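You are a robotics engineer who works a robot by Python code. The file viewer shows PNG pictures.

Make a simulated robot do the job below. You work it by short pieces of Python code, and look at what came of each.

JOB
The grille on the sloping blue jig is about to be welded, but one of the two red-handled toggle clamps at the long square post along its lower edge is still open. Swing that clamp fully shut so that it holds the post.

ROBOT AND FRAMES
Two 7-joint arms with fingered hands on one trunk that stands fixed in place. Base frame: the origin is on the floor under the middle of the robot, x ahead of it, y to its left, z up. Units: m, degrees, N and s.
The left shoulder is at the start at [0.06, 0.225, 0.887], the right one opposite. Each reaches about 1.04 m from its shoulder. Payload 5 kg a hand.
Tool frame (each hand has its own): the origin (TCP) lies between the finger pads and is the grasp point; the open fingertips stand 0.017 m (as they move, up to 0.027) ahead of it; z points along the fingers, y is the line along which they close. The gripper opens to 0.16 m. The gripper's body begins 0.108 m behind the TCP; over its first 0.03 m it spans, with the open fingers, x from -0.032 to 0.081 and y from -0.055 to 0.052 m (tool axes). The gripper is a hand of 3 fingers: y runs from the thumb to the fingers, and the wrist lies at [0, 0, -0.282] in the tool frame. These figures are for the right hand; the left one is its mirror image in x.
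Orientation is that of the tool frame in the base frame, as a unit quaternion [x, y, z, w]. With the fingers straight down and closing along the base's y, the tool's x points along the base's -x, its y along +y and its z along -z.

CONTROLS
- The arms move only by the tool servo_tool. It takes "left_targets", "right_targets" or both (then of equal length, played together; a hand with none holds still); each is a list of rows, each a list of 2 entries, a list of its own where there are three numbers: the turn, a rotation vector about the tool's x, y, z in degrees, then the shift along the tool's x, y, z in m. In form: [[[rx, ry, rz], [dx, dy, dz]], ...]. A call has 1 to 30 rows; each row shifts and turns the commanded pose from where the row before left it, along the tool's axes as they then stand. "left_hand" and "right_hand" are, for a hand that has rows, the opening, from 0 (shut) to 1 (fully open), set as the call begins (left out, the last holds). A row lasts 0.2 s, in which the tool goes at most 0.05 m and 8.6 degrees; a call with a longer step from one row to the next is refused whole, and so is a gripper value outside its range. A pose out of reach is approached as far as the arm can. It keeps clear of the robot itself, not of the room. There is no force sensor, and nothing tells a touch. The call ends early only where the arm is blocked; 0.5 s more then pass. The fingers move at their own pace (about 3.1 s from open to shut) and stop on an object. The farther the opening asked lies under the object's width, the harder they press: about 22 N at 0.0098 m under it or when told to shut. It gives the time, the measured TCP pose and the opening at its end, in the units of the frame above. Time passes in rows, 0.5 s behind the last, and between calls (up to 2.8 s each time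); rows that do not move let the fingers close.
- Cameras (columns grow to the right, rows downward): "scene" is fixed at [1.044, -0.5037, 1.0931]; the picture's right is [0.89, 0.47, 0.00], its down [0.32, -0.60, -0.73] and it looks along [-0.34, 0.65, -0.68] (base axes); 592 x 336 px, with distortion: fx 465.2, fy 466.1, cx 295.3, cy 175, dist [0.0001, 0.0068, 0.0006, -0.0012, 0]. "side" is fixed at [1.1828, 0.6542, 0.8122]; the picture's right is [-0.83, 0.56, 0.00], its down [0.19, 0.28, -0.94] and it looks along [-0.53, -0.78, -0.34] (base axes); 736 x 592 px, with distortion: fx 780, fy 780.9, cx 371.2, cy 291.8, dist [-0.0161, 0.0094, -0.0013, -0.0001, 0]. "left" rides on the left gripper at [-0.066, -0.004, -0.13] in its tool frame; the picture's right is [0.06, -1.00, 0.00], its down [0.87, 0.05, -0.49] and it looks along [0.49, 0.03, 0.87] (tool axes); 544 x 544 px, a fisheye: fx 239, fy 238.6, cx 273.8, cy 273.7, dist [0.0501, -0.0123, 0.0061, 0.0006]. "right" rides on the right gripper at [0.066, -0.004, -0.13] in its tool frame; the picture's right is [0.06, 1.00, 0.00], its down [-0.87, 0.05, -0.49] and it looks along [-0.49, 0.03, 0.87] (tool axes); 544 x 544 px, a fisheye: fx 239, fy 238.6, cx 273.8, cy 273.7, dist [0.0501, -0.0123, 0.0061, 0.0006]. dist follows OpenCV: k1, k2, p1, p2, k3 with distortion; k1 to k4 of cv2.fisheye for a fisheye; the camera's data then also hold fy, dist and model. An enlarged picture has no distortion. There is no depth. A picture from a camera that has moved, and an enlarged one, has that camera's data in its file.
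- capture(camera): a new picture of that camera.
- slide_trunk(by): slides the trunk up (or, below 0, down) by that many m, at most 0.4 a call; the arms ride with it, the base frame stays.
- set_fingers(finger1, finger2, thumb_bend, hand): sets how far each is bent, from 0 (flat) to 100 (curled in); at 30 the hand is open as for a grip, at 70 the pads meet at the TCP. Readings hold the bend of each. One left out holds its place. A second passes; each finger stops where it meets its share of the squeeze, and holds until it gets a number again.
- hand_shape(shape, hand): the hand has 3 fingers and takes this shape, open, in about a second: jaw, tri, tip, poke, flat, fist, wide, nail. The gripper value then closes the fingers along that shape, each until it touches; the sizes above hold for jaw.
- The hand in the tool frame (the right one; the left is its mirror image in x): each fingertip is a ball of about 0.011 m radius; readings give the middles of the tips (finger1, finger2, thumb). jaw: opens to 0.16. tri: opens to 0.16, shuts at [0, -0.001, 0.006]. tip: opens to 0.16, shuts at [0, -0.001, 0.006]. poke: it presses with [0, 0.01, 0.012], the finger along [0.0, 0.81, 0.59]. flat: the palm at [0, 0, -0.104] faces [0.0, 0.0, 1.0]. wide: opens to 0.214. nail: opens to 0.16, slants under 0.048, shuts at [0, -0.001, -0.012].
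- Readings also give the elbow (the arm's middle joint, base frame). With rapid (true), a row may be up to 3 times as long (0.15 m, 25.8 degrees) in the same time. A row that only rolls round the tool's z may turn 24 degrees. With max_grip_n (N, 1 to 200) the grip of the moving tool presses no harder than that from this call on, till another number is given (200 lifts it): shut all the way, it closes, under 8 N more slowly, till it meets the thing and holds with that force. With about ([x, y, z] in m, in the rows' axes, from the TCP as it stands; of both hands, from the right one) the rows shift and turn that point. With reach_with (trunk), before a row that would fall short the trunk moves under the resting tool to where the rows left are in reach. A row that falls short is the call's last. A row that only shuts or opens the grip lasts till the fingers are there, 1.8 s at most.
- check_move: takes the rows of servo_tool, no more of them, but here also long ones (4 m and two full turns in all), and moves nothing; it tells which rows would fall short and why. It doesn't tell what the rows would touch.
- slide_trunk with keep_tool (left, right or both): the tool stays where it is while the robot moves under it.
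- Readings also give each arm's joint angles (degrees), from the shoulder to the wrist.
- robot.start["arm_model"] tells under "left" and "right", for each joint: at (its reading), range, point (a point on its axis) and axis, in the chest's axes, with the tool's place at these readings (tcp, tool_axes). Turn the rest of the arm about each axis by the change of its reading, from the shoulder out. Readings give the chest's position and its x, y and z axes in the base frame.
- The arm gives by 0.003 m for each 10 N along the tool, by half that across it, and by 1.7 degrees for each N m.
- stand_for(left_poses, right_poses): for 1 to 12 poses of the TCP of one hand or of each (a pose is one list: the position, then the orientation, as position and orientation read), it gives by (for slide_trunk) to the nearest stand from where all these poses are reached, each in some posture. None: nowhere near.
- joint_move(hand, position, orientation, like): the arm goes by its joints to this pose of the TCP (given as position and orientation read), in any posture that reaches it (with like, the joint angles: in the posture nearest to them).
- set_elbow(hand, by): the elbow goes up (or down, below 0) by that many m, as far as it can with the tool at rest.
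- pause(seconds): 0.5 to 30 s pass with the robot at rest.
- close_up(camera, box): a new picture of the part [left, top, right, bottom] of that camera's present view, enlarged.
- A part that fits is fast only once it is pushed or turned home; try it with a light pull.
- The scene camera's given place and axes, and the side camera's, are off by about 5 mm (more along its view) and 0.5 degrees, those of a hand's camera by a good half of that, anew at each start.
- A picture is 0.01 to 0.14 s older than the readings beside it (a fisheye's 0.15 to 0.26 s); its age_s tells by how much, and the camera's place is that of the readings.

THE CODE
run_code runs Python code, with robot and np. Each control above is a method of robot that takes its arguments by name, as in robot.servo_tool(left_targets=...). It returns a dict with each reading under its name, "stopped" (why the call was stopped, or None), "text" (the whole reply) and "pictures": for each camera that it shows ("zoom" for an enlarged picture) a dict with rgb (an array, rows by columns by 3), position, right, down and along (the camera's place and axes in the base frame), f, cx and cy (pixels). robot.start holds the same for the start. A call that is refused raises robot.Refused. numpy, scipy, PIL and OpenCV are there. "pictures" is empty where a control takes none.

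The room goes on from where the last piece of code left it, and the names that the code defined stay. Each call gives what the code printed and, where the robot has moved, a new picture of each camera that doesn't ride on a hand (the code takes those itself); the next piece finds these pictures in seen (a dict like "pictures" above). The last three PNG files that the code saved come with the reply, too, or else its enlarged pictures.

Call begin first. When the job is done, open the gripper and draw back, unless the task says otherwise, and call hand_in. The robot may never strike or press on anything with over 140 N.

Request:
begin()

```text
The code runs in /workdir/runs/start0.
time_s: 0.0
left_position: [0.6589, 0.2811, 0.5719]
left_orientation: [0.0, 1.0, 0.001, 0.001]
left_width: 0.1599
left_shape: jaw
left_bend: [30.0, 30.0, 30.0]
left_fingertips: [[-0.0151, 0.0907, 0.0053], [0.0154, 0.0905, 0.0061], [-0.0002, -0.0915, 0.0045]]
left_joint angles: [-8.1, 53.0, -22.3, 87.1, -15.8, 46.7, 75.1]
left_elbow: [0.4018, 0.2662, 1.0979]
right_position: [0.7023, -0.2536, 0.6313]
right_orientation: [-0.001, 1.0, 0.001, 0.001]
right_width: 0.1597
right_shape: jaw
right_bend: [30.0, 30.0, 30.0]
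right_fingertips: [[0.0152, 0.0902, 0.0072], [-0.0152, 0.0897, 0.0071], [0.0004, -0.0917, 0.006]]
right_joint angles: [-1.4, 51.6, -5.2, 76.2, -37.0, 62.5, -96.5]
right_elbow: [0.3982, -0.2969, 1.0931]
trunk travel left (down, up): [-0.275, 0.315]
chest position: [-0.0008, 0.0009, 0.8865]
chest axes: [[1.0, -0.0002, -0.0001], [0.0002, 1.0, 0.0], [0.0001, 0.0, 1.0]]
at 0 s; pictures: scene, side
```

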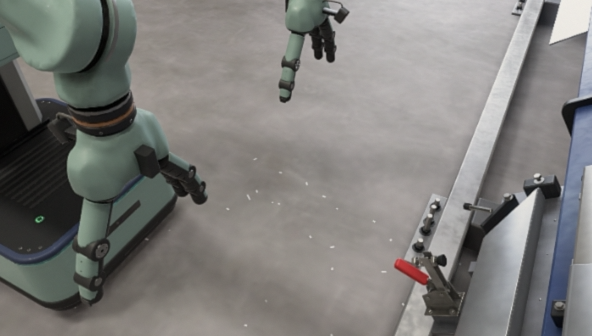

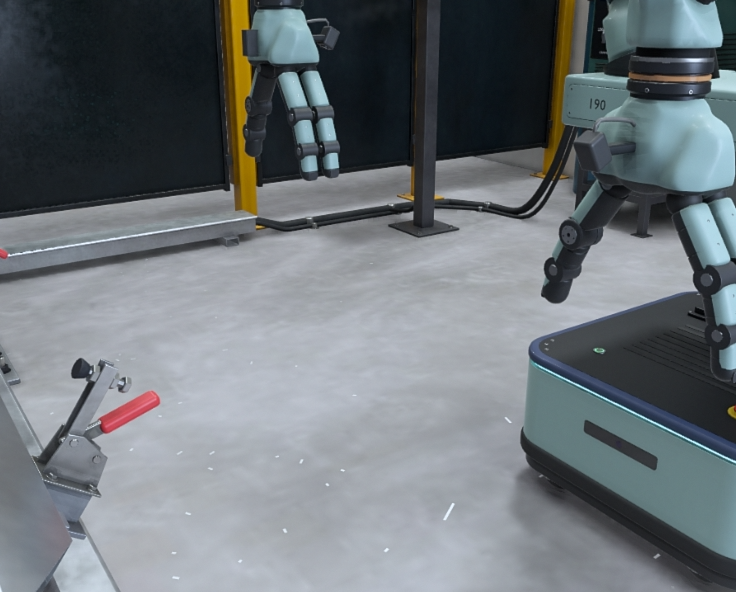

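```python
from PIL import Image
import cv2
def save(p,name):
    Image.fromarray(p['rgb']).save(name)
r=robot.capture(camera='left'); L0=r['pictures']['left']; save(L0,'l0.png')
r=robot.capture(camera='right'); R0=r['pictures']['right']; save(R0,'r0.png')
r=robot.close_up(camera='side',box=[0,330,200,560]); Z=r['pictures']['zoom']; save(Z,'z0.png')
print({k:v for k,v in Z.items() if k!='rgb'})
print({k:v for k,v in L0.items() if k!='rgb'})
print(robot.start.keys())
print(robot.start['arm_model'])
```

```text
{'position': array([1.1828, 0.6542, 0.8122]), 'right': array([-0.8271,  0.562 ,  0.    ]), 'down': array([ 0.1921,  0.2826, -0.9398]), 'along': array([-0.5282, -0.7773, -0.3417]), 'f': 1984.2, 'cx': 965.8, 'cy': -97.3, 'age_s': 0.021}
{'position': array([0.7245, 0.2774, 0.7005]), 'right': array([-0.0634, -0.998 ,  0.0013]), 'down': array([-0.8694,  0.0559,  0.491 ]), 'along': array([-0.4901,  0.03  , -0.8712]), 'f': 239.0, 'cx': 273.8, 'cy': 273.7, 'fy': 238.6, 'dist': array([ 0.0501, -0.0123,  0.0061,  0.0006]), 'model': 'fisheye', 'age_s': 0.239}
dict_keys(['stopped', 'text', 'time_s', 'left_position', 'left_orientation', 'left_width', 'left_shape', 'left_bend', 'left_fingertips', 'left_joint angles', 'left_elbow', 'right_position', 'right_orientation', 'right_width', 'right_shape', 'right_bend', 'right_fingertips', 'right_joint angles', 'right_elbow', 'trunk travel left (down, up)', 'chest position', 'chest axes', 'pictures', 'arm_model'])
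{'left': {'at': [-8.11, 53.03, -22.28, 87.06, -15.79, 46.69, 75.09], 'range': [[-129.0, 129.0], [-84.0, 118.0], [-147.0, 147.0], [2.0, 147.0], [-164.0, 164.0], [-164.0, 164.0], [-172.0, 172.0]], 'point': [[0.0599, 0.1663, -0.1603], [0.0599, 0.2248, 0.0001], [0.1552, 0.2369, 0.0728], [0.401, 0.2661, 0.2116], [0.5034, 0.2734, 0.1503], [0.6582, 0.2808, -0.0333], [0.6583, 0.2808, -0.1033]], 'axis': [[-0.0001, 0.3429, 0.9394], [0.1411, 0.93, -0.3395], [-0.7908, -0.1004, -0.6038], [-0.0952, 0.9946, -0.0406], [-0.6443, -0.0305, 0.7642], [-0.2228, 0.8368, 0.5001], [-0.0006, -0.0001, 1.0]], 'slides': [False, False, False, False, False, False, False], 'tcp': [0.6584, 0.2808, -0.3151], 'tool_axes': [[-1.0, 0.0003, -0.0006], [0.0003, 1.0, 0.0001], [0.0006, 0.0001, -1.0]]}, 'right': {'at': [-1.41, 51.56, -5.19, 76.19, -36.95, 62.55, -96.51], 'range': [[-129.0, 129.0], [-84.0, 118.0], [-147.0, 147.0], [2.0, 147.0], [-164.0, 164.0], [-164.0, 164.0], [-172.0, 172.0]], 'point': [[0.0599, -0.1663, -0.1603], [0.0599, -0.2248, 0.0001], [0.1542, -0.2483, 0.0713], [0.3985, -0.2955, 0.2078], [0.5117, -0.2884, 0.1698], [0.7016, -0.2537, 0.0267], [0.7016, -0.2537, -0.0433]], 'axis': [[0.0001, 0.3429, -0.9394], [-0.0246, 0.9391, 0.3428], [0.783, -0.1951, 0.5907], [0.0318, 0.9608, 0.2753], [0.7902, 0.1445, -0.5956], [0.0986, 0.8602, -0.5003], [0.0004, -0.0002, -1.0]], 'slides': [False, False, False, False, False, False, False], 'tcp': [0.7017, -0.2537, -0.255], 'tool_axes': [[-1.0, 0.0003, -0.0004], [0.0003, 1.0, -0.0002], [0.0004, -0.0002, -1.0]]}}
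at 0 s; pictures: l0.png, r0.png, z0.png
```

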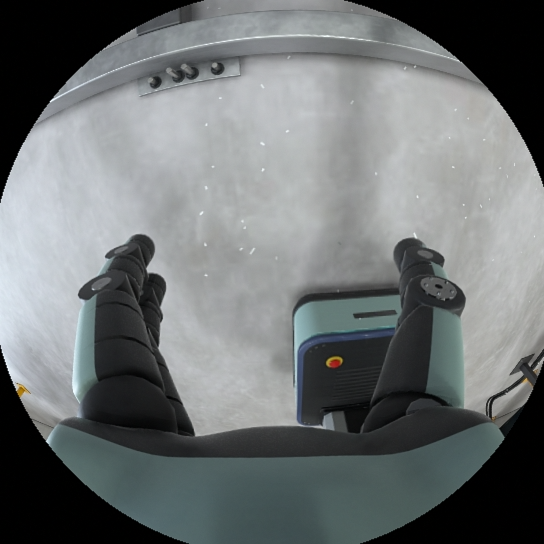

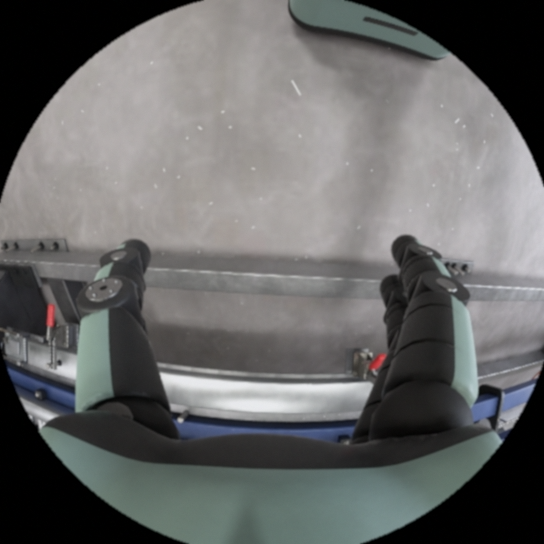

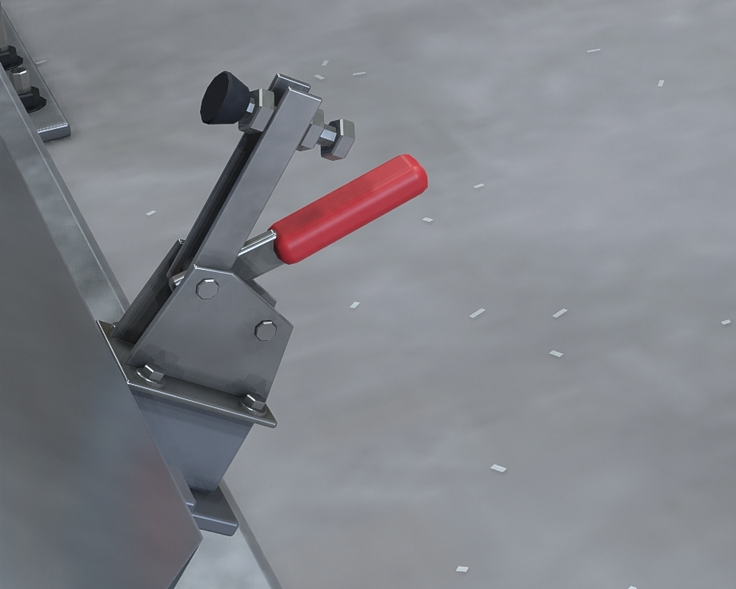

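```python
r=robot.close_up(camera='scene',box=[370,215,510,335]); Z1=r['pictures']['zoom']; save(Z1,'z1.png')
print({k:v for k,v in Z1.items() if k!='rgb'})
r=robot.close_up(camera='right',box=[0,270,130,400]); Z2=r['pictures']['zoom']; save(Z2,'z2.png')
print({k:v for k,v in Z2.items() if k!='rgb'})
r=robot.close_up(camera='scene',box=[400,0,592,336]); Z3=r['pictures']['zoom']; save(Z3,'z3.png')
```

```text
{'position': array([ 1.044 , -0.5037,  1.0931]), 'right': array([0.885 , 0.4656, 0.    ]), 'down': array([ 0.3175, -0.6036, -0.7313]), 'along': array([-0.3405,  0.6472, -0.6821]), 'f': 1299.4, 'cx': -108.7, 'cy': -111.5, 'age_s': 0.015}
{'position': array([ 0.634 , -0.2572,  0.7619]), 'right': array([-6.150e-02,  9.981e-01,  4.000e-04]), 'down': array([0.869 , 0.0533, 0.492 ]), 'along': array([ 0.491 ,  0.0306, -0.8706]), 'f': 250.7, 'cx': 537.4, 'cy': 6.3, 'age_s': 0.208}
at 0 s; pictures: z1.png, z2.png, z3.png
```

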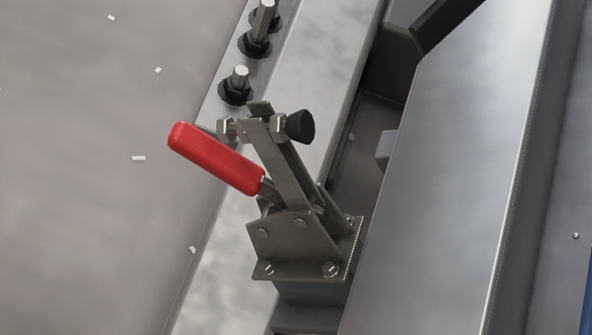

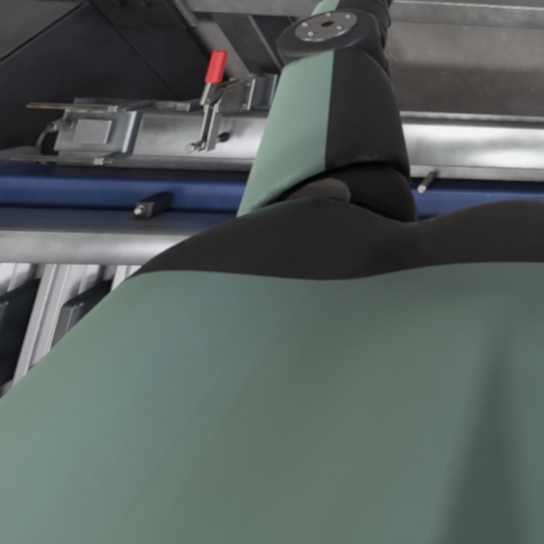

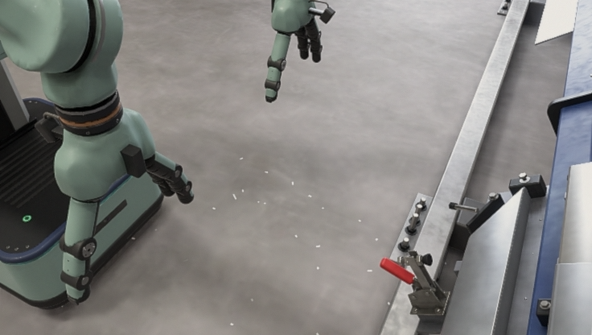

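```python
from scipy.spatial.transform import Rotation as Rot
np.set_printoptions(precision=4,suppress=True)
def ray(p,u,v):
    if p.get('model')=='fisheye':
        K=np.array([[p['f'],0,p['cx']],[0,p.get('fy',p['f']),p['cy']],[0,0,1]])
        x=(u-p['cx'])/p['f']; y=(v-p['cy'])/p.get('fy',p['f'])
        td=np.hypot(x,y); th=td; k=p['dist']
        for i in range(20):
            th=td/(1+k[0]*th**2+k[1]*th**4+k[2]*th**6+k[3]*th**8)
        d=np.array([np.sin(th)*x/td,np.sin(th)*y/td,np.cos(th)])
    else:
        x=(u-p['cx'])/p['f']; y=(v-p['cy'])/p.get('fy',p['f'])
        if 'dist' in p and p['dist'] is not None:
            K=np.array([[p['f'],0,p['cx']],[0,p.get('fy',p['f']),p['cy']],[0,0,1]])
            x,y=cv2.undistortPoints(np.array([[[u,v]]],float),K,np.array(p['dist'],float))[0,0]
        d=np.array([x,y,1.])
    D=d[0]*np.array(p['right'])+d[1]*np.array(p['down'])+d[2]*np.array(p['along'])
    return np.array(p['position']),D/np.linalg.norm(D)
def proj(p,X):
    d=np.array(X)-p['position']; c=np.array([d@p['right'],d@p['down'],d@p['along']])
    if p.get('model')=='fisheye':
        r=np.hypot(c[0],c[1]); th=np.arctan2(r,c[2]); k=p['dist']
        td=th*(1+k[0]*th**2+k[1]*th**4+k[2]*th**6+k[3]*th**8)
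        return np.array([p['cx']+p['f']*td*c[0]/r,p['cy']+p.get('fy',p['f'])*td*c[1]/r])
    return np.array([p['cx']+p['f']*c[0]/c[2],p['cy']+p.get('fy',p['f'])*c[1]/c[2]])
def tri(*obs):
    A=np.zeros((3,3));b=np.zeros(3);rs=[]
    for p,u,v in obs:
        o,d=ray(p,u,v);M=np.eye(3)-np.outer(d,d);A+=M;b+=M@o;rs.append((o,M))
    X=np.linalg.solve(A,b)
    return X,np.array([np.linalg.norm(M@(X-o)) for o,M in rs])
for n,a,b in [('tip',(416,171),(178,134)),('hbase',(283,247),(256,182)),('pad',(222,98),(302,126)),('bolthead',(338,140),(226,129)),('armtip',(297,90),(255,112))]:
    print(n,*tri((Z,*a),(Z1,*b)))
def onplane(p,u,v,n,c):
    o,d=ray(p,u,v); n=np.array(n,float); t=(c-o@n)/(d@n); return o+t*d
```

```text
tip [ 0.9786 -0.0145  0.4619] [0.0002 0.0002]
hbase [ 1.0294 -0.0141  0.4462] [0.001 0.001]
pad [ 1.043  -0.0148  0.5097] [0.001 0.001]
bolthead [ 1.0049 -0.0146  0.4827] [0.0011 0.0011]
armtip [ 1.0173 -0.0145  0.5061] [0.001 0.001]
at 0 s; pictures: none, as the robot has not moved
```

```python
r=robot.close_up(camera='side',box=[20,410,140,530]); Za=r['pictures']['zoom']; save(Za,'za.png')
r=robot.close_up(camera='scene',box=[390,248,480,330]); Zb=r['pictures']['zoom']; save(Zb,'zb.png')
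for z in (Za,Zb): print(z['rgb'].shape,z['f'],z['cx'],z['cy'])
for dy in (0.006,0.01,0.014):
    print(dy,'A',onplane(Z,207,289,[0,1,0],-0.0145+dy),onplane(Z1,300,222,[0,1,0],-0.0145-dy))
    print(dy,'B',onplane(Z,265,330,[0,1,0],-0.0145+dy),onplane(Z1,262,232,[0,1,0],-0.0145-dy))
```

```text
(589, 736, 3) 3797.8 1790.7 -576.4
(335, 592, 3) 1901.4 -275.6 -297.7
0.006 A [ 1.0594 -0.0085  0.4412] [ 1.0586 -0.0205  0.4351]
0.006 B [ 1.0418 -0.0085  0.4181] [ 1.0408 -0.0205  0.4113]
0.01 A [ 1.0602 -0.0045  0.4434] [ 1.0585 -0.0245  0.4405]
0.01 B [ 1.0426 -0.0045  0.4205] [ 1.0408 -0.0245  0.417 ]
0.014 A [ 1.0609 -0.0005  0.4457] [ 1.0584 -0.0285  0.446 ]
0.014 B [ 1.0435 -0.0005  0.4229] [ 1.0409 -0.0285  0.4226]
at 0 s; pictures: za.png, zb.png
```

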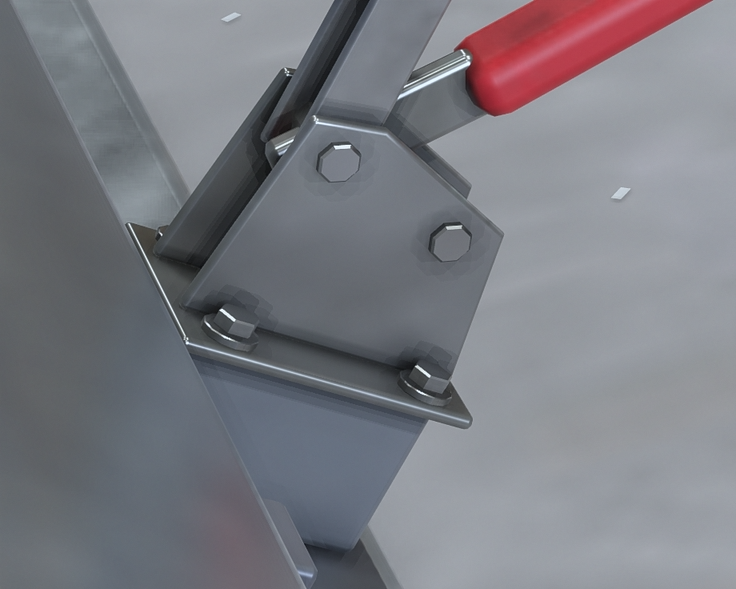

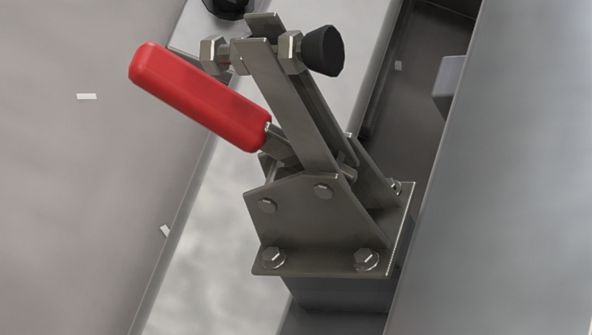

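```python
S={k:v for k,v in robot.start.items()}
CMD={h:(np.array(S[h+'_position']),Rot.from_quat(S[h+'_orientation'])) for h in ('left','right')}
def upd(r):
    for k,v in r.items():
        if k not in('pictures',): S[k]=v
def meas(h): return np.array(S[h+'_position']),Rot.from_quat(S[h+'_orientation'])
def sync(h): CMD[h]=meas(h)
def rows_to(p0,R0,p1,R1,step=0.03,ang=6):
    dr=(R0.inv()*R1).as_rotvec()
    n=int(max(1,np.ceil(np.linalg.norm(p1-p0)/step),np.ceil(np.degrees(np.linalg.norm(dr))/ang)))
    rows=[];R=R0
    for i in range(n):
        rows.append([list(map(float,np.degrees(dr)/n)),list(map(float,R.inv().apply((p1-p0)/n)))])
        R=R*Rot.from_rotvec(dr/n)
    return rows
def show(h):
    p,R=meas(h);pc,Rc=CMD[h]
    print(h,'t',S['time_s'],'p',p,'err mm',np.round((p-pc)*1000,1),'rot err',np.round(np.degrees((R*Rc.inv()).as_rotvec()),1),'w',S[h+'_width'],'bend',S[h+'_bend'],'q',S[h+'_joint angles'],'stopped',S['stopped'])
def go(h,p1,R1=None,step=0.03,ang=6,quiet=False,**kw):
    p0,R0=CMD[h]; p1=np.array(p1,float); R1=R0 if R1 is None else R1
    rows=rows_to(p0,R0,p1,R1,step,ang)
    for i in range(0,len(rows),30):
        r=robot.servo_tool(**{h+'_targets':rows[i:i+30]},**kw); upd(r)
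        if r['stopped']:
            print('STOPPED',r['text']); sync(h); return r
    CMD[h]=(p1,R1)
    if not quiet: show(h)
    return r
def chk(h,p1,R1):
    p0,R0=CMD[h]
    rows=rows_to(p0,R0,np.array(p1,float),R1,0.05,8)
    if len(rows)>30: rows=rows_to(p0,R0,np.array(p1,float),R1,0.1,16)
    print(robot.check_move(**{h+'_targets':rows})['text'])
def frame(z,x):
    z=np.array(z,float);z/=np.linalg.norm(z);x=np.array(x,float);x-=z*(x@z);x/=np.linalg.norm(x)
    return Rot.from_matrix(np.c_[x,np.cross(z,x),z])
# base plate of the open clamp
for n,a,b in [('plate +y front',(187,343),(415,183)),]:
    print(n,*tri((Za,*a),(Zb,*b)))
for y in (0.010,):
    print(onplane(Za,187,343,[0,1,0],y),onplane(Za,470,422,[0,1,0],y))
print(onplane(Zb,251,274,[0,1,0],-0.039),onplane(Zb,386,275,[0,1,0],-0.039))
Rv=frame([0.55,-0.55,-0.62],[-0.5,0.3,-0.8])
chk('right',[0.82,-0.6,0.52],Rv)
```

```text
plate +y front [1.0918 0.0086 0.4238] [0.0006 0.0006]
[1.0926 0.01   0.4247] [1.0465 0.01   0.39  ]
[ 1.0441 -0.039   0.3882] [ 1.0907 -0.039   0.4247]
every row is in reach
right fingertips at the last pose, as now bent (base frame): [[0.872, -0.531, 0.495], [0.888, -0.541, 0.518], [0.763, -0.673, 0.529]]
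at 0 s; pictures: scene, side
```

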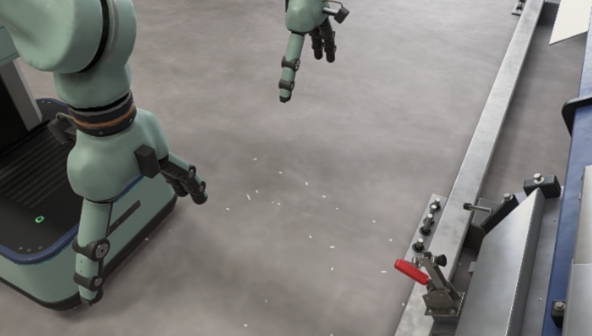

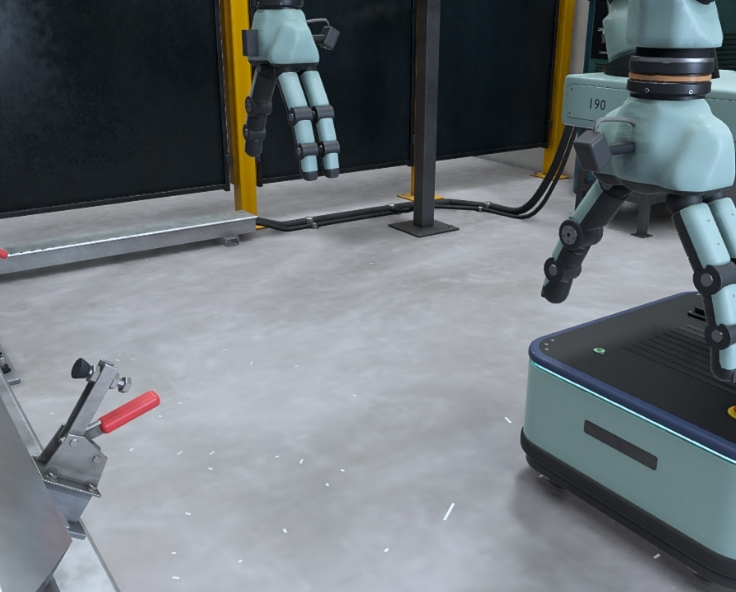

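```python
go('right',[0.80,-0.58,0.53],Rv)
r=robot.capture(camera='right'); R1=r['pictures']['right']; save(R1,'r1.png')
print(proj(R1,[1.03,-0.83,0.41]))
```

```text
right t 2.9 p [ 0.7997 -0.5807  0.5321] err mm [-0.3 -0.7  2.1] rot err [0.1 0.2 0. ] w 0.1598 bend [30.0, 30.0, 30.0] q [-8.6, 83.0, -63.7, 76.3, -13.6, -10.7, -22.7] stopped None
[257.8689 237.93  ]
at 3 s; pictures: scene, side, r1.png
```

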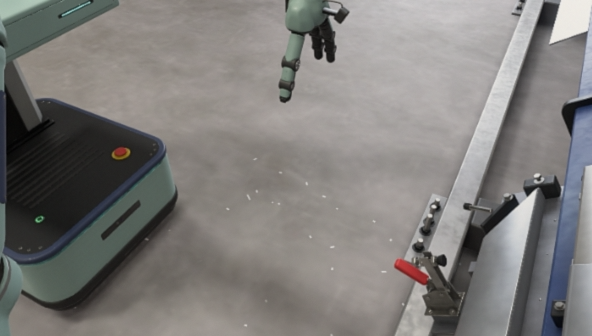

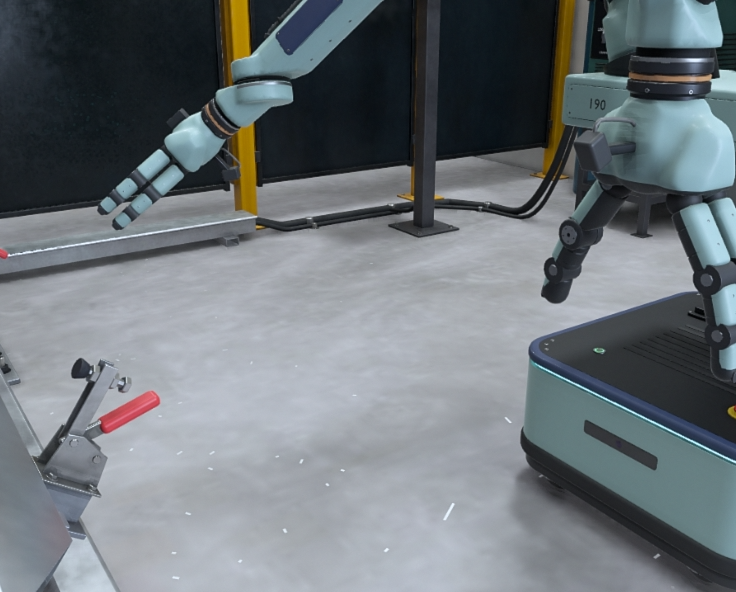

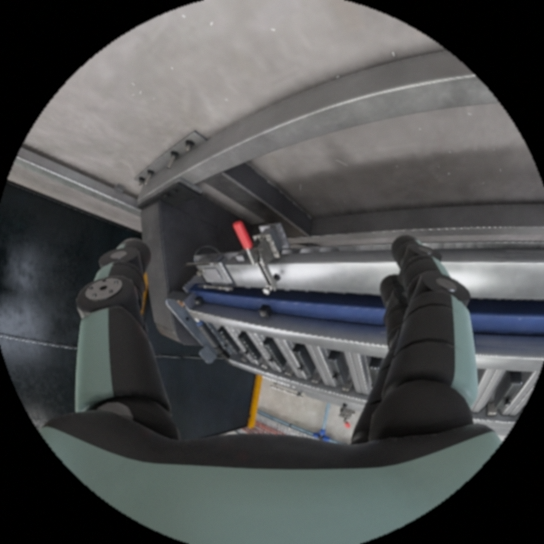

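```python
r=robot.close_up(camera='right',box=[212,208,304,300]); C1=r['pictures']['zoom']; 
Image.fromarray(np.ascontiguousarray(C1['rgb'])).save('c1.png')
r=robot.close_up(camera='side',box=[0,210,100,300]); Cs=r['pictures']['zoom']; save(Cs,'cs.png')
Rv2=frame([0.45,-0.62,-0.62],[-0.5,0.3,-0.8])
chk('right',[0.88,-0.62,0.47],Rv2)
```

```text
right hand would fall short: row 3 (row 3: the arm is stretched; short by 0.004 m and 0.0 degrees; the last pose is in reach with the trunk moved by -0.05 m; with reach_with the robot looks for a place from which the rows are in reach)
right fingertips at the last pose, as now bent (base frame): [[0.936, -0.558, 0.439], [0.952, -0.568, 0.462], [0.816, -0.687, 0.485]]
at 3 s; pictures: scene, side, c1.png, cs.png
```

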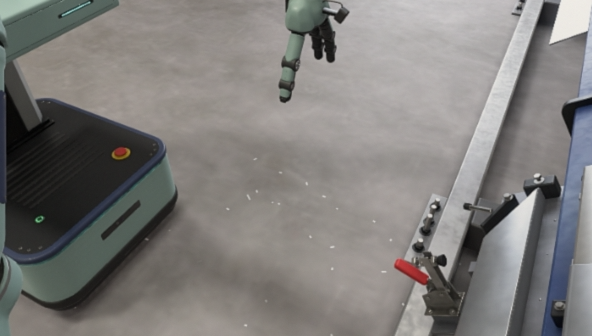

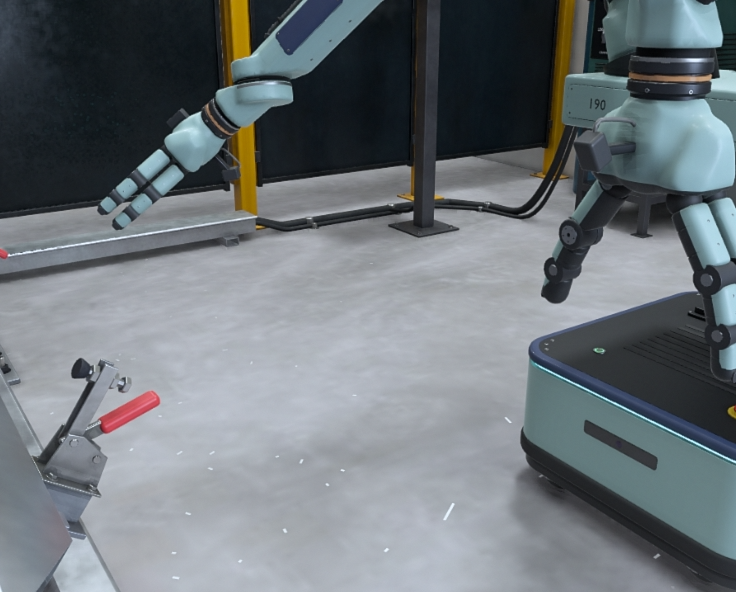

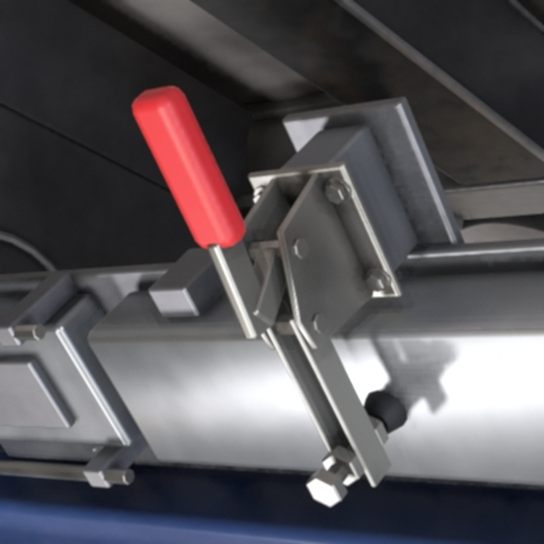

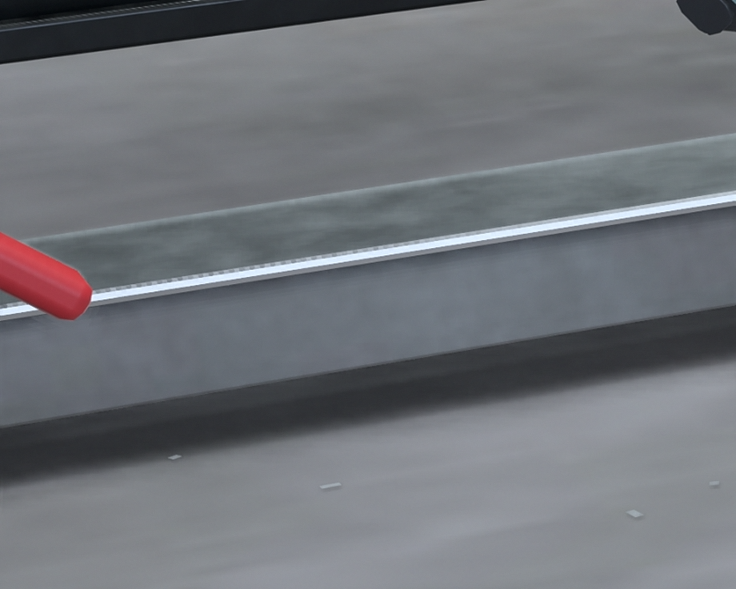

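```python
print('tip',*tri((C1,158,98),(Cs,80,303)))
for n,px,X in [('A',(319,324),1.0597),('B',(301,249),1.042)]:
    print(n,onplane(C1,*px,[1,0,0],X))
yA=onplane(C1,319,324,[1,0,0],1.0597)[1]; yc=yA-0.014
for n,px in [('tip',(158,98)),('hbase',(221,236)),('pad',(386,412)),('bolt',(326,488)),('hfront',(262,330))]:
    print(n,onplane(C1,*px,[0,1,0],yc))
print('pinC',onplane(C1,285,327,[0,1,0],yc+0.007))
print('open: pin', onplane(Zb,350,174,[0,1,0],-0.0145-0.004), onplane(Za,280,148,[0,1,0],-0.0145+0.002))
```

```text
tip [ 0.9736 -0.836   0.3941] [0.0048 0.0048]
A [ 1.0597 -0.8237  0.4545]
B [ 1.042  -0.823   0.4309]
tip [ 0.9747 -0.8377  0.3985]
hbase [ 1.0153 -0.8377  0.4341]
pad [ 1.126  -0.8377  0.4738]
bolt [ 1.0961 -0.8377  0.5113]
hfront [ 1.0446 -0.8377  0.4609]
pinC [ 1.0492 -0.8307  0.4586]
open: pin [ 1.066  -0.0185  0.4492] [ 1.0684 -0.0125  0.4454]
at 3 s; pictures: none, as the robot has not moved
```

```python
B=np.array([1.042,-0.0145,0.4228])
def Rpush(pitch,yaw=0,flip=False):
    # tool z forward/down; tool y in the vertical plane. two fingers (+y) below when flip False
    c,s=np.cos(np.radians(pitch)),np.sin(np.radians(pitch))
    z=np.array([c,0,-s]); y=np.array([-s,0,-c]); 
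    if flip: y=-y
    x=np.cross(y,z)
    return Rot.from_euler('z',yaw,degrees=True)*Rot.from_matrix(np.c_[x,y,z])
Rn=frame([np.cos(np.radians(35)),0,-np.sin(np.radians(35))],[0,0,-1])
chk('right',[0.82,-0.15,0.55],Rn)
for fl in (False,True):
    for pt in (30,38,45):
        R=Rpush(pt,0,fl)
        print(fl,pt,robot.stand_for(right_poses=[[0.985,-0.0145,0.49]+list(R.as_quat()),[0.985,-0.0145,0.40]+list(R.as_quat())])['text'])
```

```text
every row is in reach
right fingertips at the last pose, as now bent (base frame): [[0.816, -0.061, 0.534], [0.834, -0.061, 0.559], [0.824, -0.243, 0.547]]
False 30 by: None
False 38 by: None
False 45 by: None
True 30 by: None
True 38 by: None
True 45 by: None
at 3 s; pictures: scene, side
```

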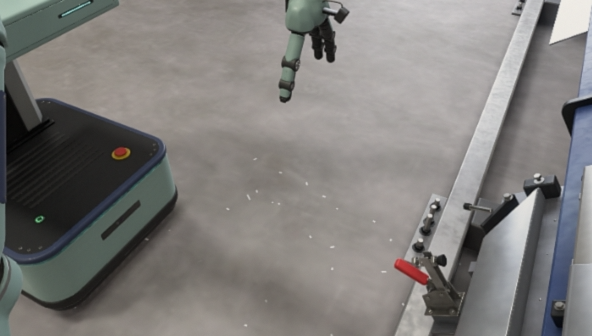

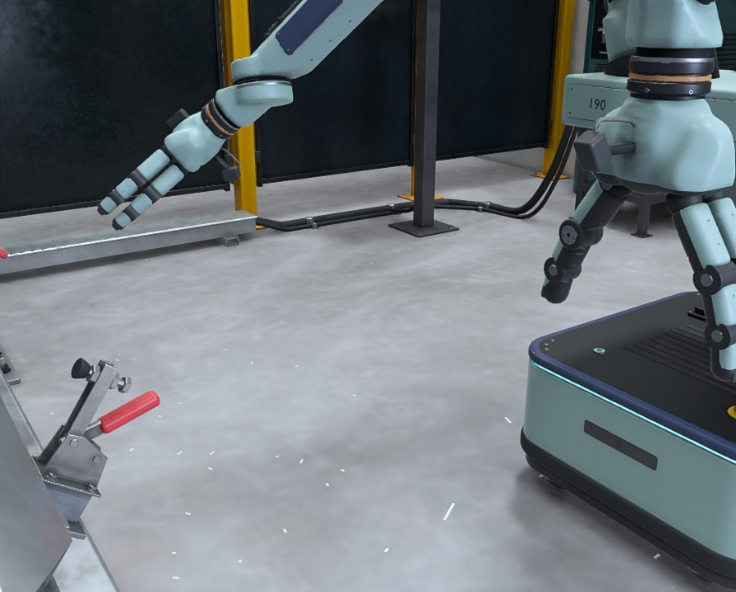

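```python
def RP(pitch,yaw,roll):
    c,s=np.cos(np.radians(pitch)),np.sin(np.radians(pitch))
    return Rot.from_euler('z',yaw,degrees=True)*frame([c,0,-s],[-s,0,-c])*Rot.from_euler('z',roll,degrees=True)
def sf(h,poses):
    r=robot.stand_for(**{h+'_poses':[[float(v) for v in list(p)+list(R.as_quat())] for p,R in poses]}); return r['by']
for h,sg in (('right',1),('left',-1)):
  for pt in (10,20,30,40):
    out=[]
    for yaw in (0,12,24):
        R=RP(pt,sg*yaw,0)
        out.append((sf(h,[([0.985,-0.0145,0.49],R)]),sf(h,[([0.985,-0.0145,0.40],R)])))
    print(h,pt,out)
```

```text
right 10 [(-0.2, None), (-0.2, -0.2), (-0.2, -0.2)]
right 20 [(-0.2, -0.2), (-0.2, -0.2), (-0.2, -0.2)]
right 30 [(-0.2, None), (-0.2, -0.2), (-0.2, None)]
right 40 [(None, None), (None, None), (None, None)]
left 10 [(-0.2, None), (-0.2, -0.2), (-0.2, None)]
left 20 [(-0.2, None), (-0.2, -0.2), (-0.2, None)]
left 30 [(None, None), (-0.2, None), (-0.2, None)]
left 40 [(None, None), (None, None), (None, None)]
at 3 s; pictures: scene, side
```

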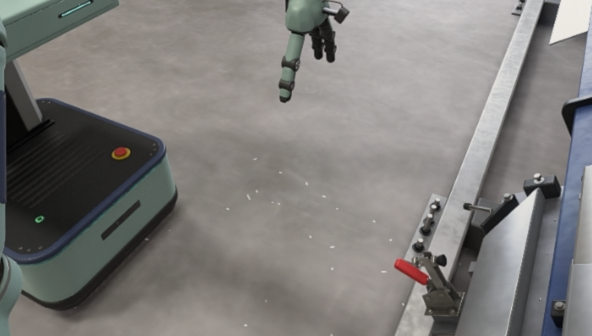

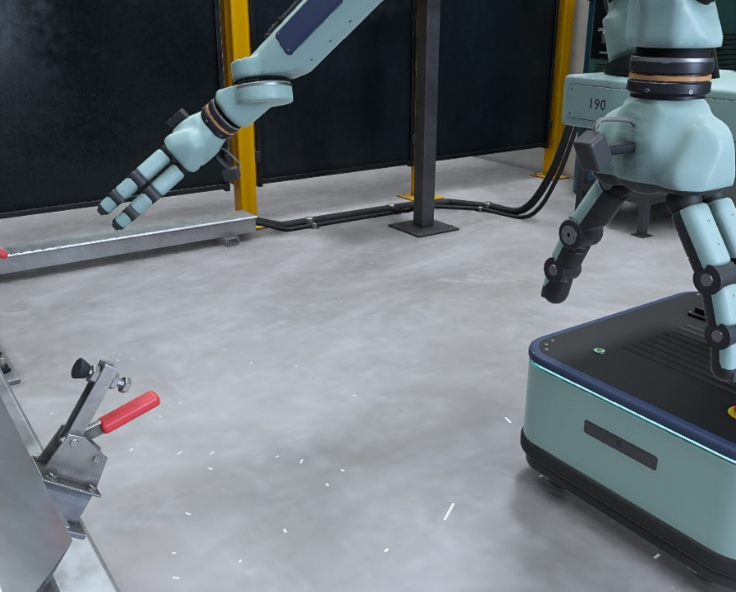

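```python
Rn=RP(30,12,0)
go('right',[0.84,-0.15,0.58],Rn)
r=robot.slide_trunk(by=-0.25,keep_tool='right'); upd(r); print(r['text'])
sync('left')
show('right')
```

```text
right t 6.4 p [ 0.8394 -0.1495  0.5791] err mm [-0.6  0.5 -0.9] rot err [-0.3  0.1  0. ] w 0.1598 bend [30.0, 30.0, 30.0] q [-34.3, 82.8, -57.1, 95.8, -5.2, -55.7, -26.8] stopped None
time_s: 10.6
left_position: [0.6603, 0.2801, 0.3222]
left_orientation: [0.0, 1.0, 0.001, 0.001]
left_width: 0.1599
left_shape: jaw
left_bend: [30.0, 30.0, 30.0]
left_fingertips: [[-0.0151, 0.0907, 0.0053], [0.0154, 0.0905, 0.0061], [-0.0002, -0.0915, 0.0045]]
left_joint angles: [-8.1, 53.0, -22.2, 87.0, -15.8, 46.7, 75.1]
left_elbow: [0.4034, 0.2649, 0.8505]
right_position: [0.8387, -0.151, 0.5796]
right_orientation: [-0.092, 0.862, 0.05, 0.497]
right_width: 0.1598
right_shape: jaw
right_bend: [30.0, 30.0, 30.0]
right_fingertips: [[0.0147, 0.0896, 0.0059], [-0.0153, 0.0905, 0.0062], [0.0004, -0.0917, 0.006]]
right_joint angles: [-46.4, 56.5, -64.7, 99.7, -42.1, -38.0, -13.5]
right_elbow: [0.3234, -0.0861, 0.9127]
trunk travel left (down, up): [-0.025, 0.565]
chest position: [0.0003, -0.0006, 0.6378]
chest axes: [[1.0, 0.0, 0.0], [0.0, 1.0, 0.0], [0.0, 0.0, 1.0]]
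right t 10.6 p [ 0.8387 -0.151   0.5796] err mm [-1.3 -1.  -0.4] rot err [-0.3  0.   0. ] w 0.1598 bend [30.0, 30.0, 30.0] q [-46.4, 56.5, -64.7, 99.7, -42.1, -38.0, -13.5] stopped None
at 11 s; pictures: scene, side
```

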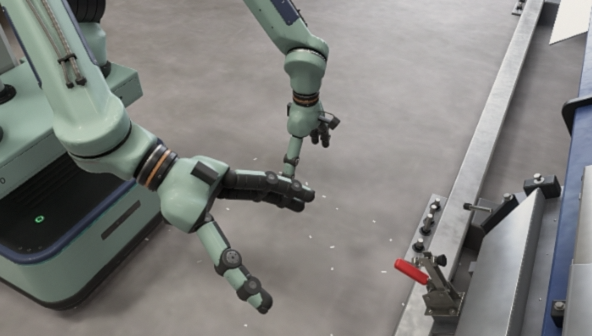

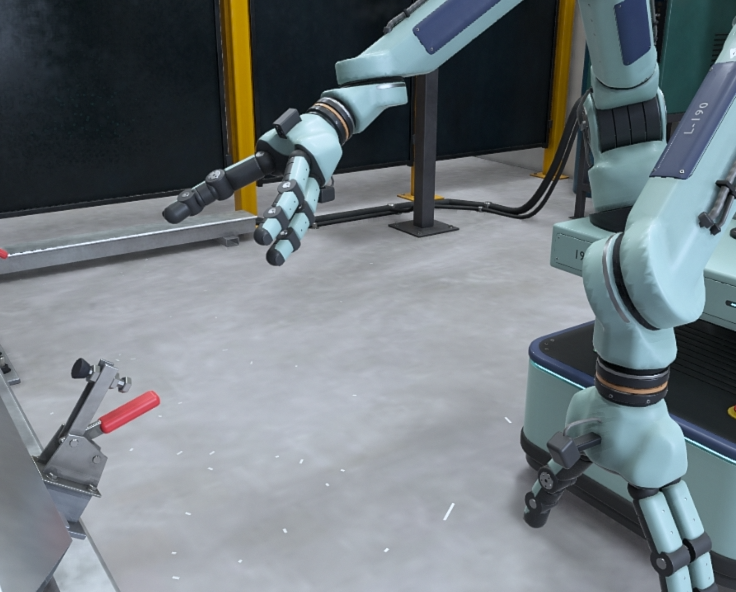

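```python
def chk2(h,poses):
    p0,R0=CMD[h]; rows=[]
    for p,R in poses:
        rows+=rows_to(p0,R0,np.array(p,float),R,0.1,20); p0,R0=np.array(p,float),R
    return robot.check_move(**{h+'_targets':rows})['text'].split('\n')[0]
for roll in (0,90,-90):
  for pt in (30,36,42):
    for yaw in (0,12):
        R=RP(pt,yaw,roll)
        print(roll,pt,yaw,chk2('right',[([0.88,-0.05,0.52],R),([0.985,-0.0145,0.49],R),([0.985,-0.0145,0.39],R)]))
go('right',[0.88,-0.04,0.53],RP(30,8,-90),right_hand=0.0)
r=robot.pause(seconds=2); upd(r); print(r['text'])
```

```text
0 30 0 every row is in reach
0 30 12 every row is in reach
0 36 0 every row is in reach
0 36 12 every row is in reach
0 42 0 every row is in reach
0 42 12 every row is in reach
90 30 0 every row is in reach
90 30 12 every row is in reach
90 36 0 every row is in reach
90 36 12 every row is in reach
90 42 0 every row is in reach
90 42 12 every row is in reach
-90 30 0 every row is in reach
-90 30 12 every row is in reach
-90 36 0 every row is in reach
-90 36 12 every row is in reach
-90 42 0 every row is in reach
-90 42 12 every row is in reach
right t 14.0 p [ 0.88   -0.0396  0.5301] err mm [0.  0.4 0.1] rot err [-0.4  0.2 -0.1] w 0.078 bend [52.0, 52.0, 49.0] q [-55.6, 89.6, -86.8, 87.7, -38.4, -44.5, -61.2] stopped None
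time_s: 16.1
left_position: [0.6585, 0.2805, 0.322]
left_orientation: [0.0, 1.0, 0.001, 0.001]
left_width: 0.1599
left_shape: jaw
left_bend: [30.0, 30.0, 30.0]
left_fingertips: [[-0.0151, 0.0907, 0.0053], [0.0154, 0.0905, 0.0061], [-0.0002, -0.0915, 0.0045]]
left_joint angles: [-8.1, 52.9, -22.3, 87.1, -15.9, 46.8, 75.1]
left_elbow: [0.4002, 0.2657, 0.8503]
right_position: [0.88, -0.0397, 0.5301]
right_orientation: [0.655, -0.568, 0.328, -0.375]
right_width: 0.0172
right_shape: jaw
right_bend: [67.0, 67.0, 64.0]
right_fingertips: [[0.0154, 0.0166, 0.0055], [-0.0152, 0.0154, 0.0059], [0.0001, -0.0225, 0.0047]]
right_joint angles: [-55.6, 89.6, -86.8, 87.8, -38.3, -44.5, -61.2]
right_elbow: [0.3183, 0.0673, 0.7438]
trunk travel left (down, up): [-0.025, 0.565]
chest position: [0.001, 0.0011, 0.6357]
chest axes: [[1.0, 0.0, -0.0001], [0.0, 1.0, -0.0001], [0.0001, 0.0001, 1.0]]
at 16 s; pictures: scene, side
```

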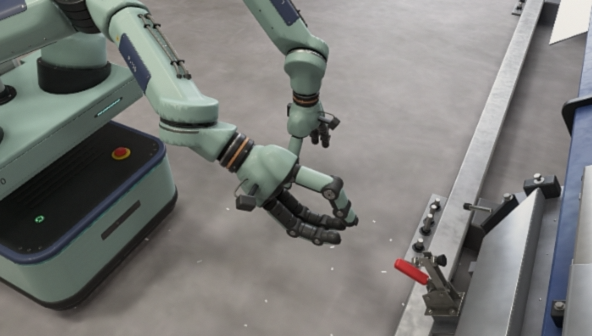

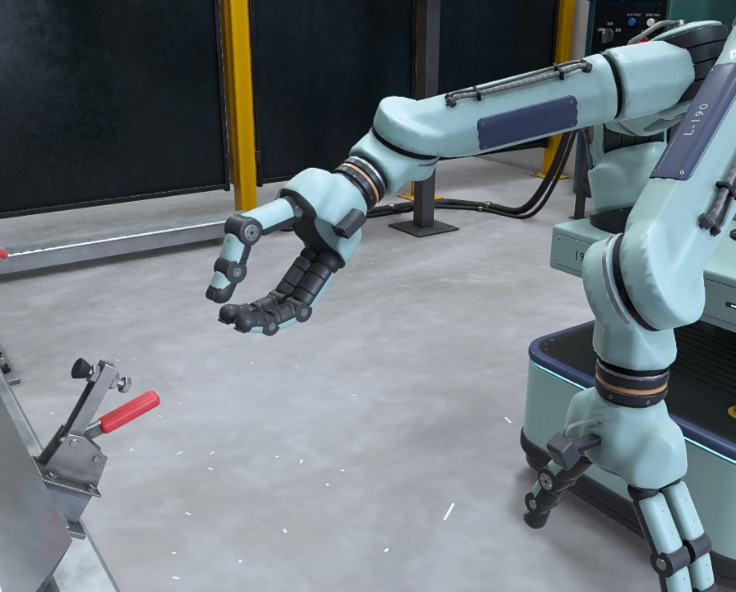

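```python
r=robot.hand_shape(shape='tip',hand='right'); upd(r)
r=robot.servo_tool(right_targets=[[[0,0,0],[0,0,0]]]*18,right_hand=0.0); upd(r); print(S['right_fingertips'],S['right_bend'])
r=robot.close_up(camera='side',box=[50,150,400,480]); save(r['pictures']['zoom'],'a1.png')
r=robot.hand_shape(shape='poke',hand='right'); upd(r)
r=robot.pause(seconds=2); upd(r); print(S['right_fingertips'],S['right_bend'])
r=robot.close_up(camera='side',box=[50,150,400,480]); save(r['pictures']['zoom'],'a2.png')
r=robot.capture(camera='right'); R2=r['pictures']['right']; save(R2,'r2.png')
```

```text
[[0.0154, 0.0031, 0.0052], [-0.0156, 0.0036, 0.0046], [0.0002, -0.0057, 0.0029]] [73.0, 73.0, 71.0]
[[0.0148, 0.0251, -0.0213], [-0.0148, 0.025, -0.0224], [0.0001, 0.0306, -0.0192]] [71.0, 71.0, 100.0]
at 30 s; pictures: scene, side, a1.png, a2.png, r2.png
```

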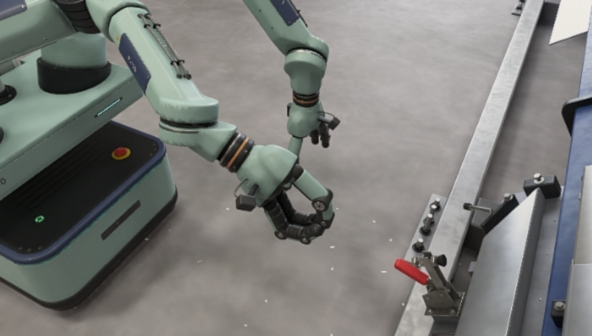

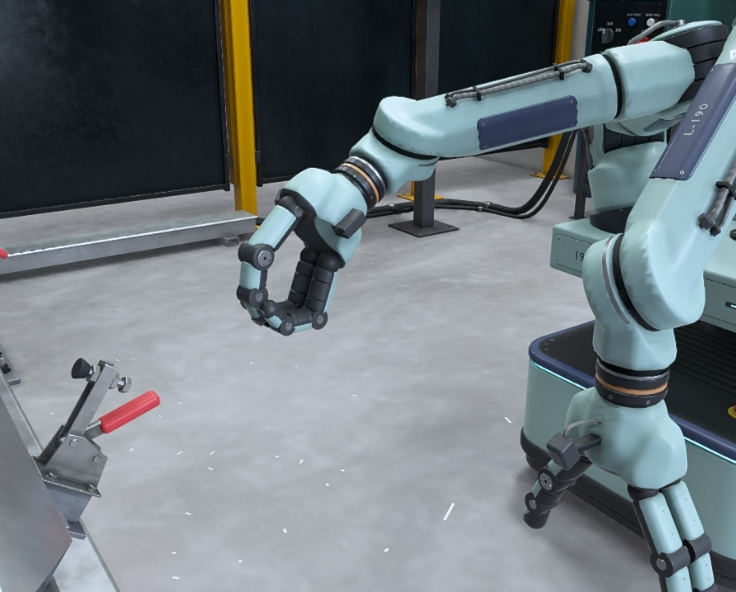

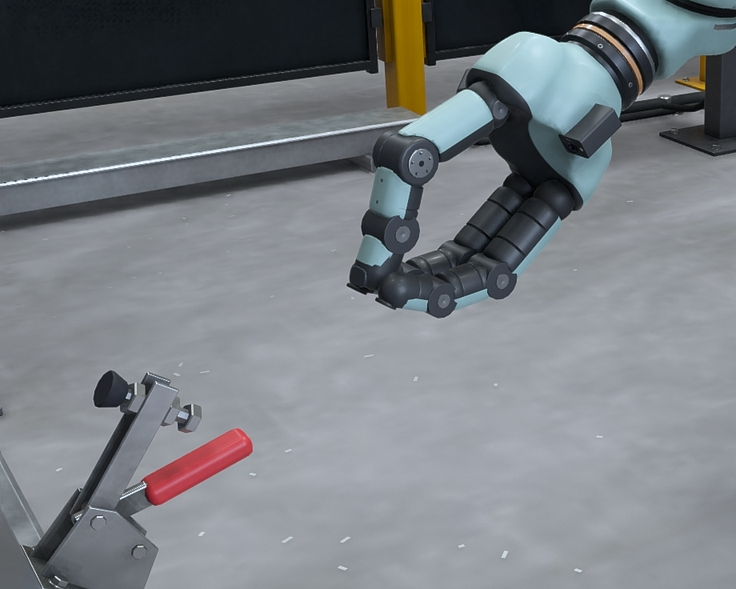

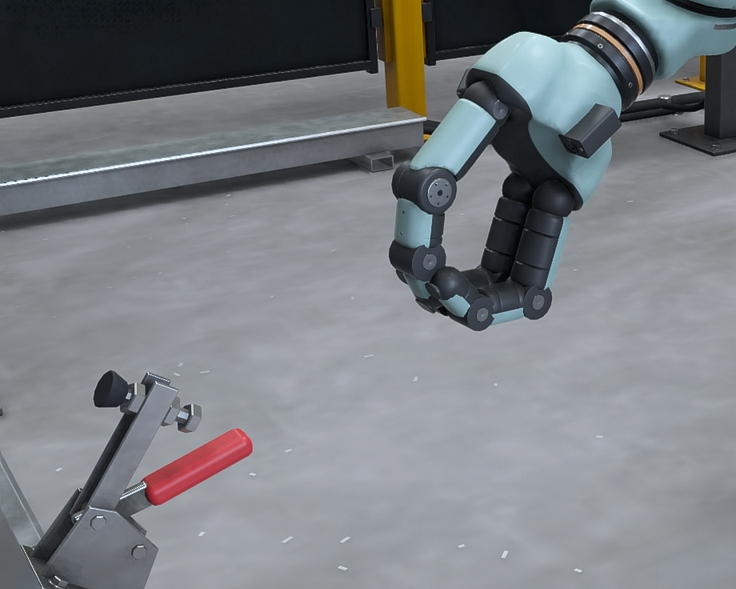

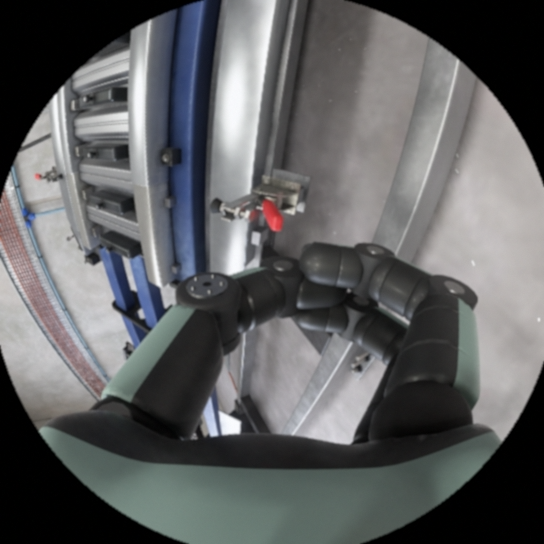

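```python
r=robot.hand_shape(shape='jaw',hand='right'); upd(r)
go('right',[0.90,-0.025,0.50],RP(15,0,0),right_hand=1.0)
r=robot.pause(seconds=2); upd(r); print(S['right_fingertips'],S['right_bend'])
r=robot.capture(camera='right'); R3=r['pictures']['right']; 
c=proj(R3,[1.01,-0.0145,0.46]); print(c)
r=robot.close_up(camera='right',box=[int(c[0]-60),int(c[1]-60),int(c[0]+60),int(c[1]+60)]); H1=r['pictures']['zoom']; save(H1,'h1.png')
r=robot.hand_shape(shape='fist',hand='right'); upd(r)
r=robot.pause(seconds=3); upd(r); print(S['right_fingertips'],S['right_bend'])
r=robot.close_up(camera='side',box=[50,200,400,480]); save(r['pictures']['zoom'],'a2.png')
r=robot.capture(camera='right'); R2=r['pictures']['right']; save(R2,'r2.png')
```

```text
right t 34.7 p [ 0.8999 -0.0258  0.4976] err mm [-0.1 -0.8 -2.4] rot err [-0.   0.1 -0.3] w 0.1594 bend [30.0, 30.0, 30.0] q [-54.0, 88.3, -68.4, 86.2, 16.5, -29.4, -33.5] stopped None
[[0.0148, 0.0912, 0.0055], [-0.0151, 0.0915, 0.0068], [-0.0002, -0.0923, 0.0036]] [30.0, 30.0, 30.0]
[286.7523 207.6634]
[[0.0152, -0.0385, -0.0183], [-0.0152, -0.0421, -0.0238], [-0.0008, -0.0007, -0.008]] [89.0, 92.0, 71.0]
at 41 s; pictures: scene, side, h1.png, a2.png, r2.png
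```

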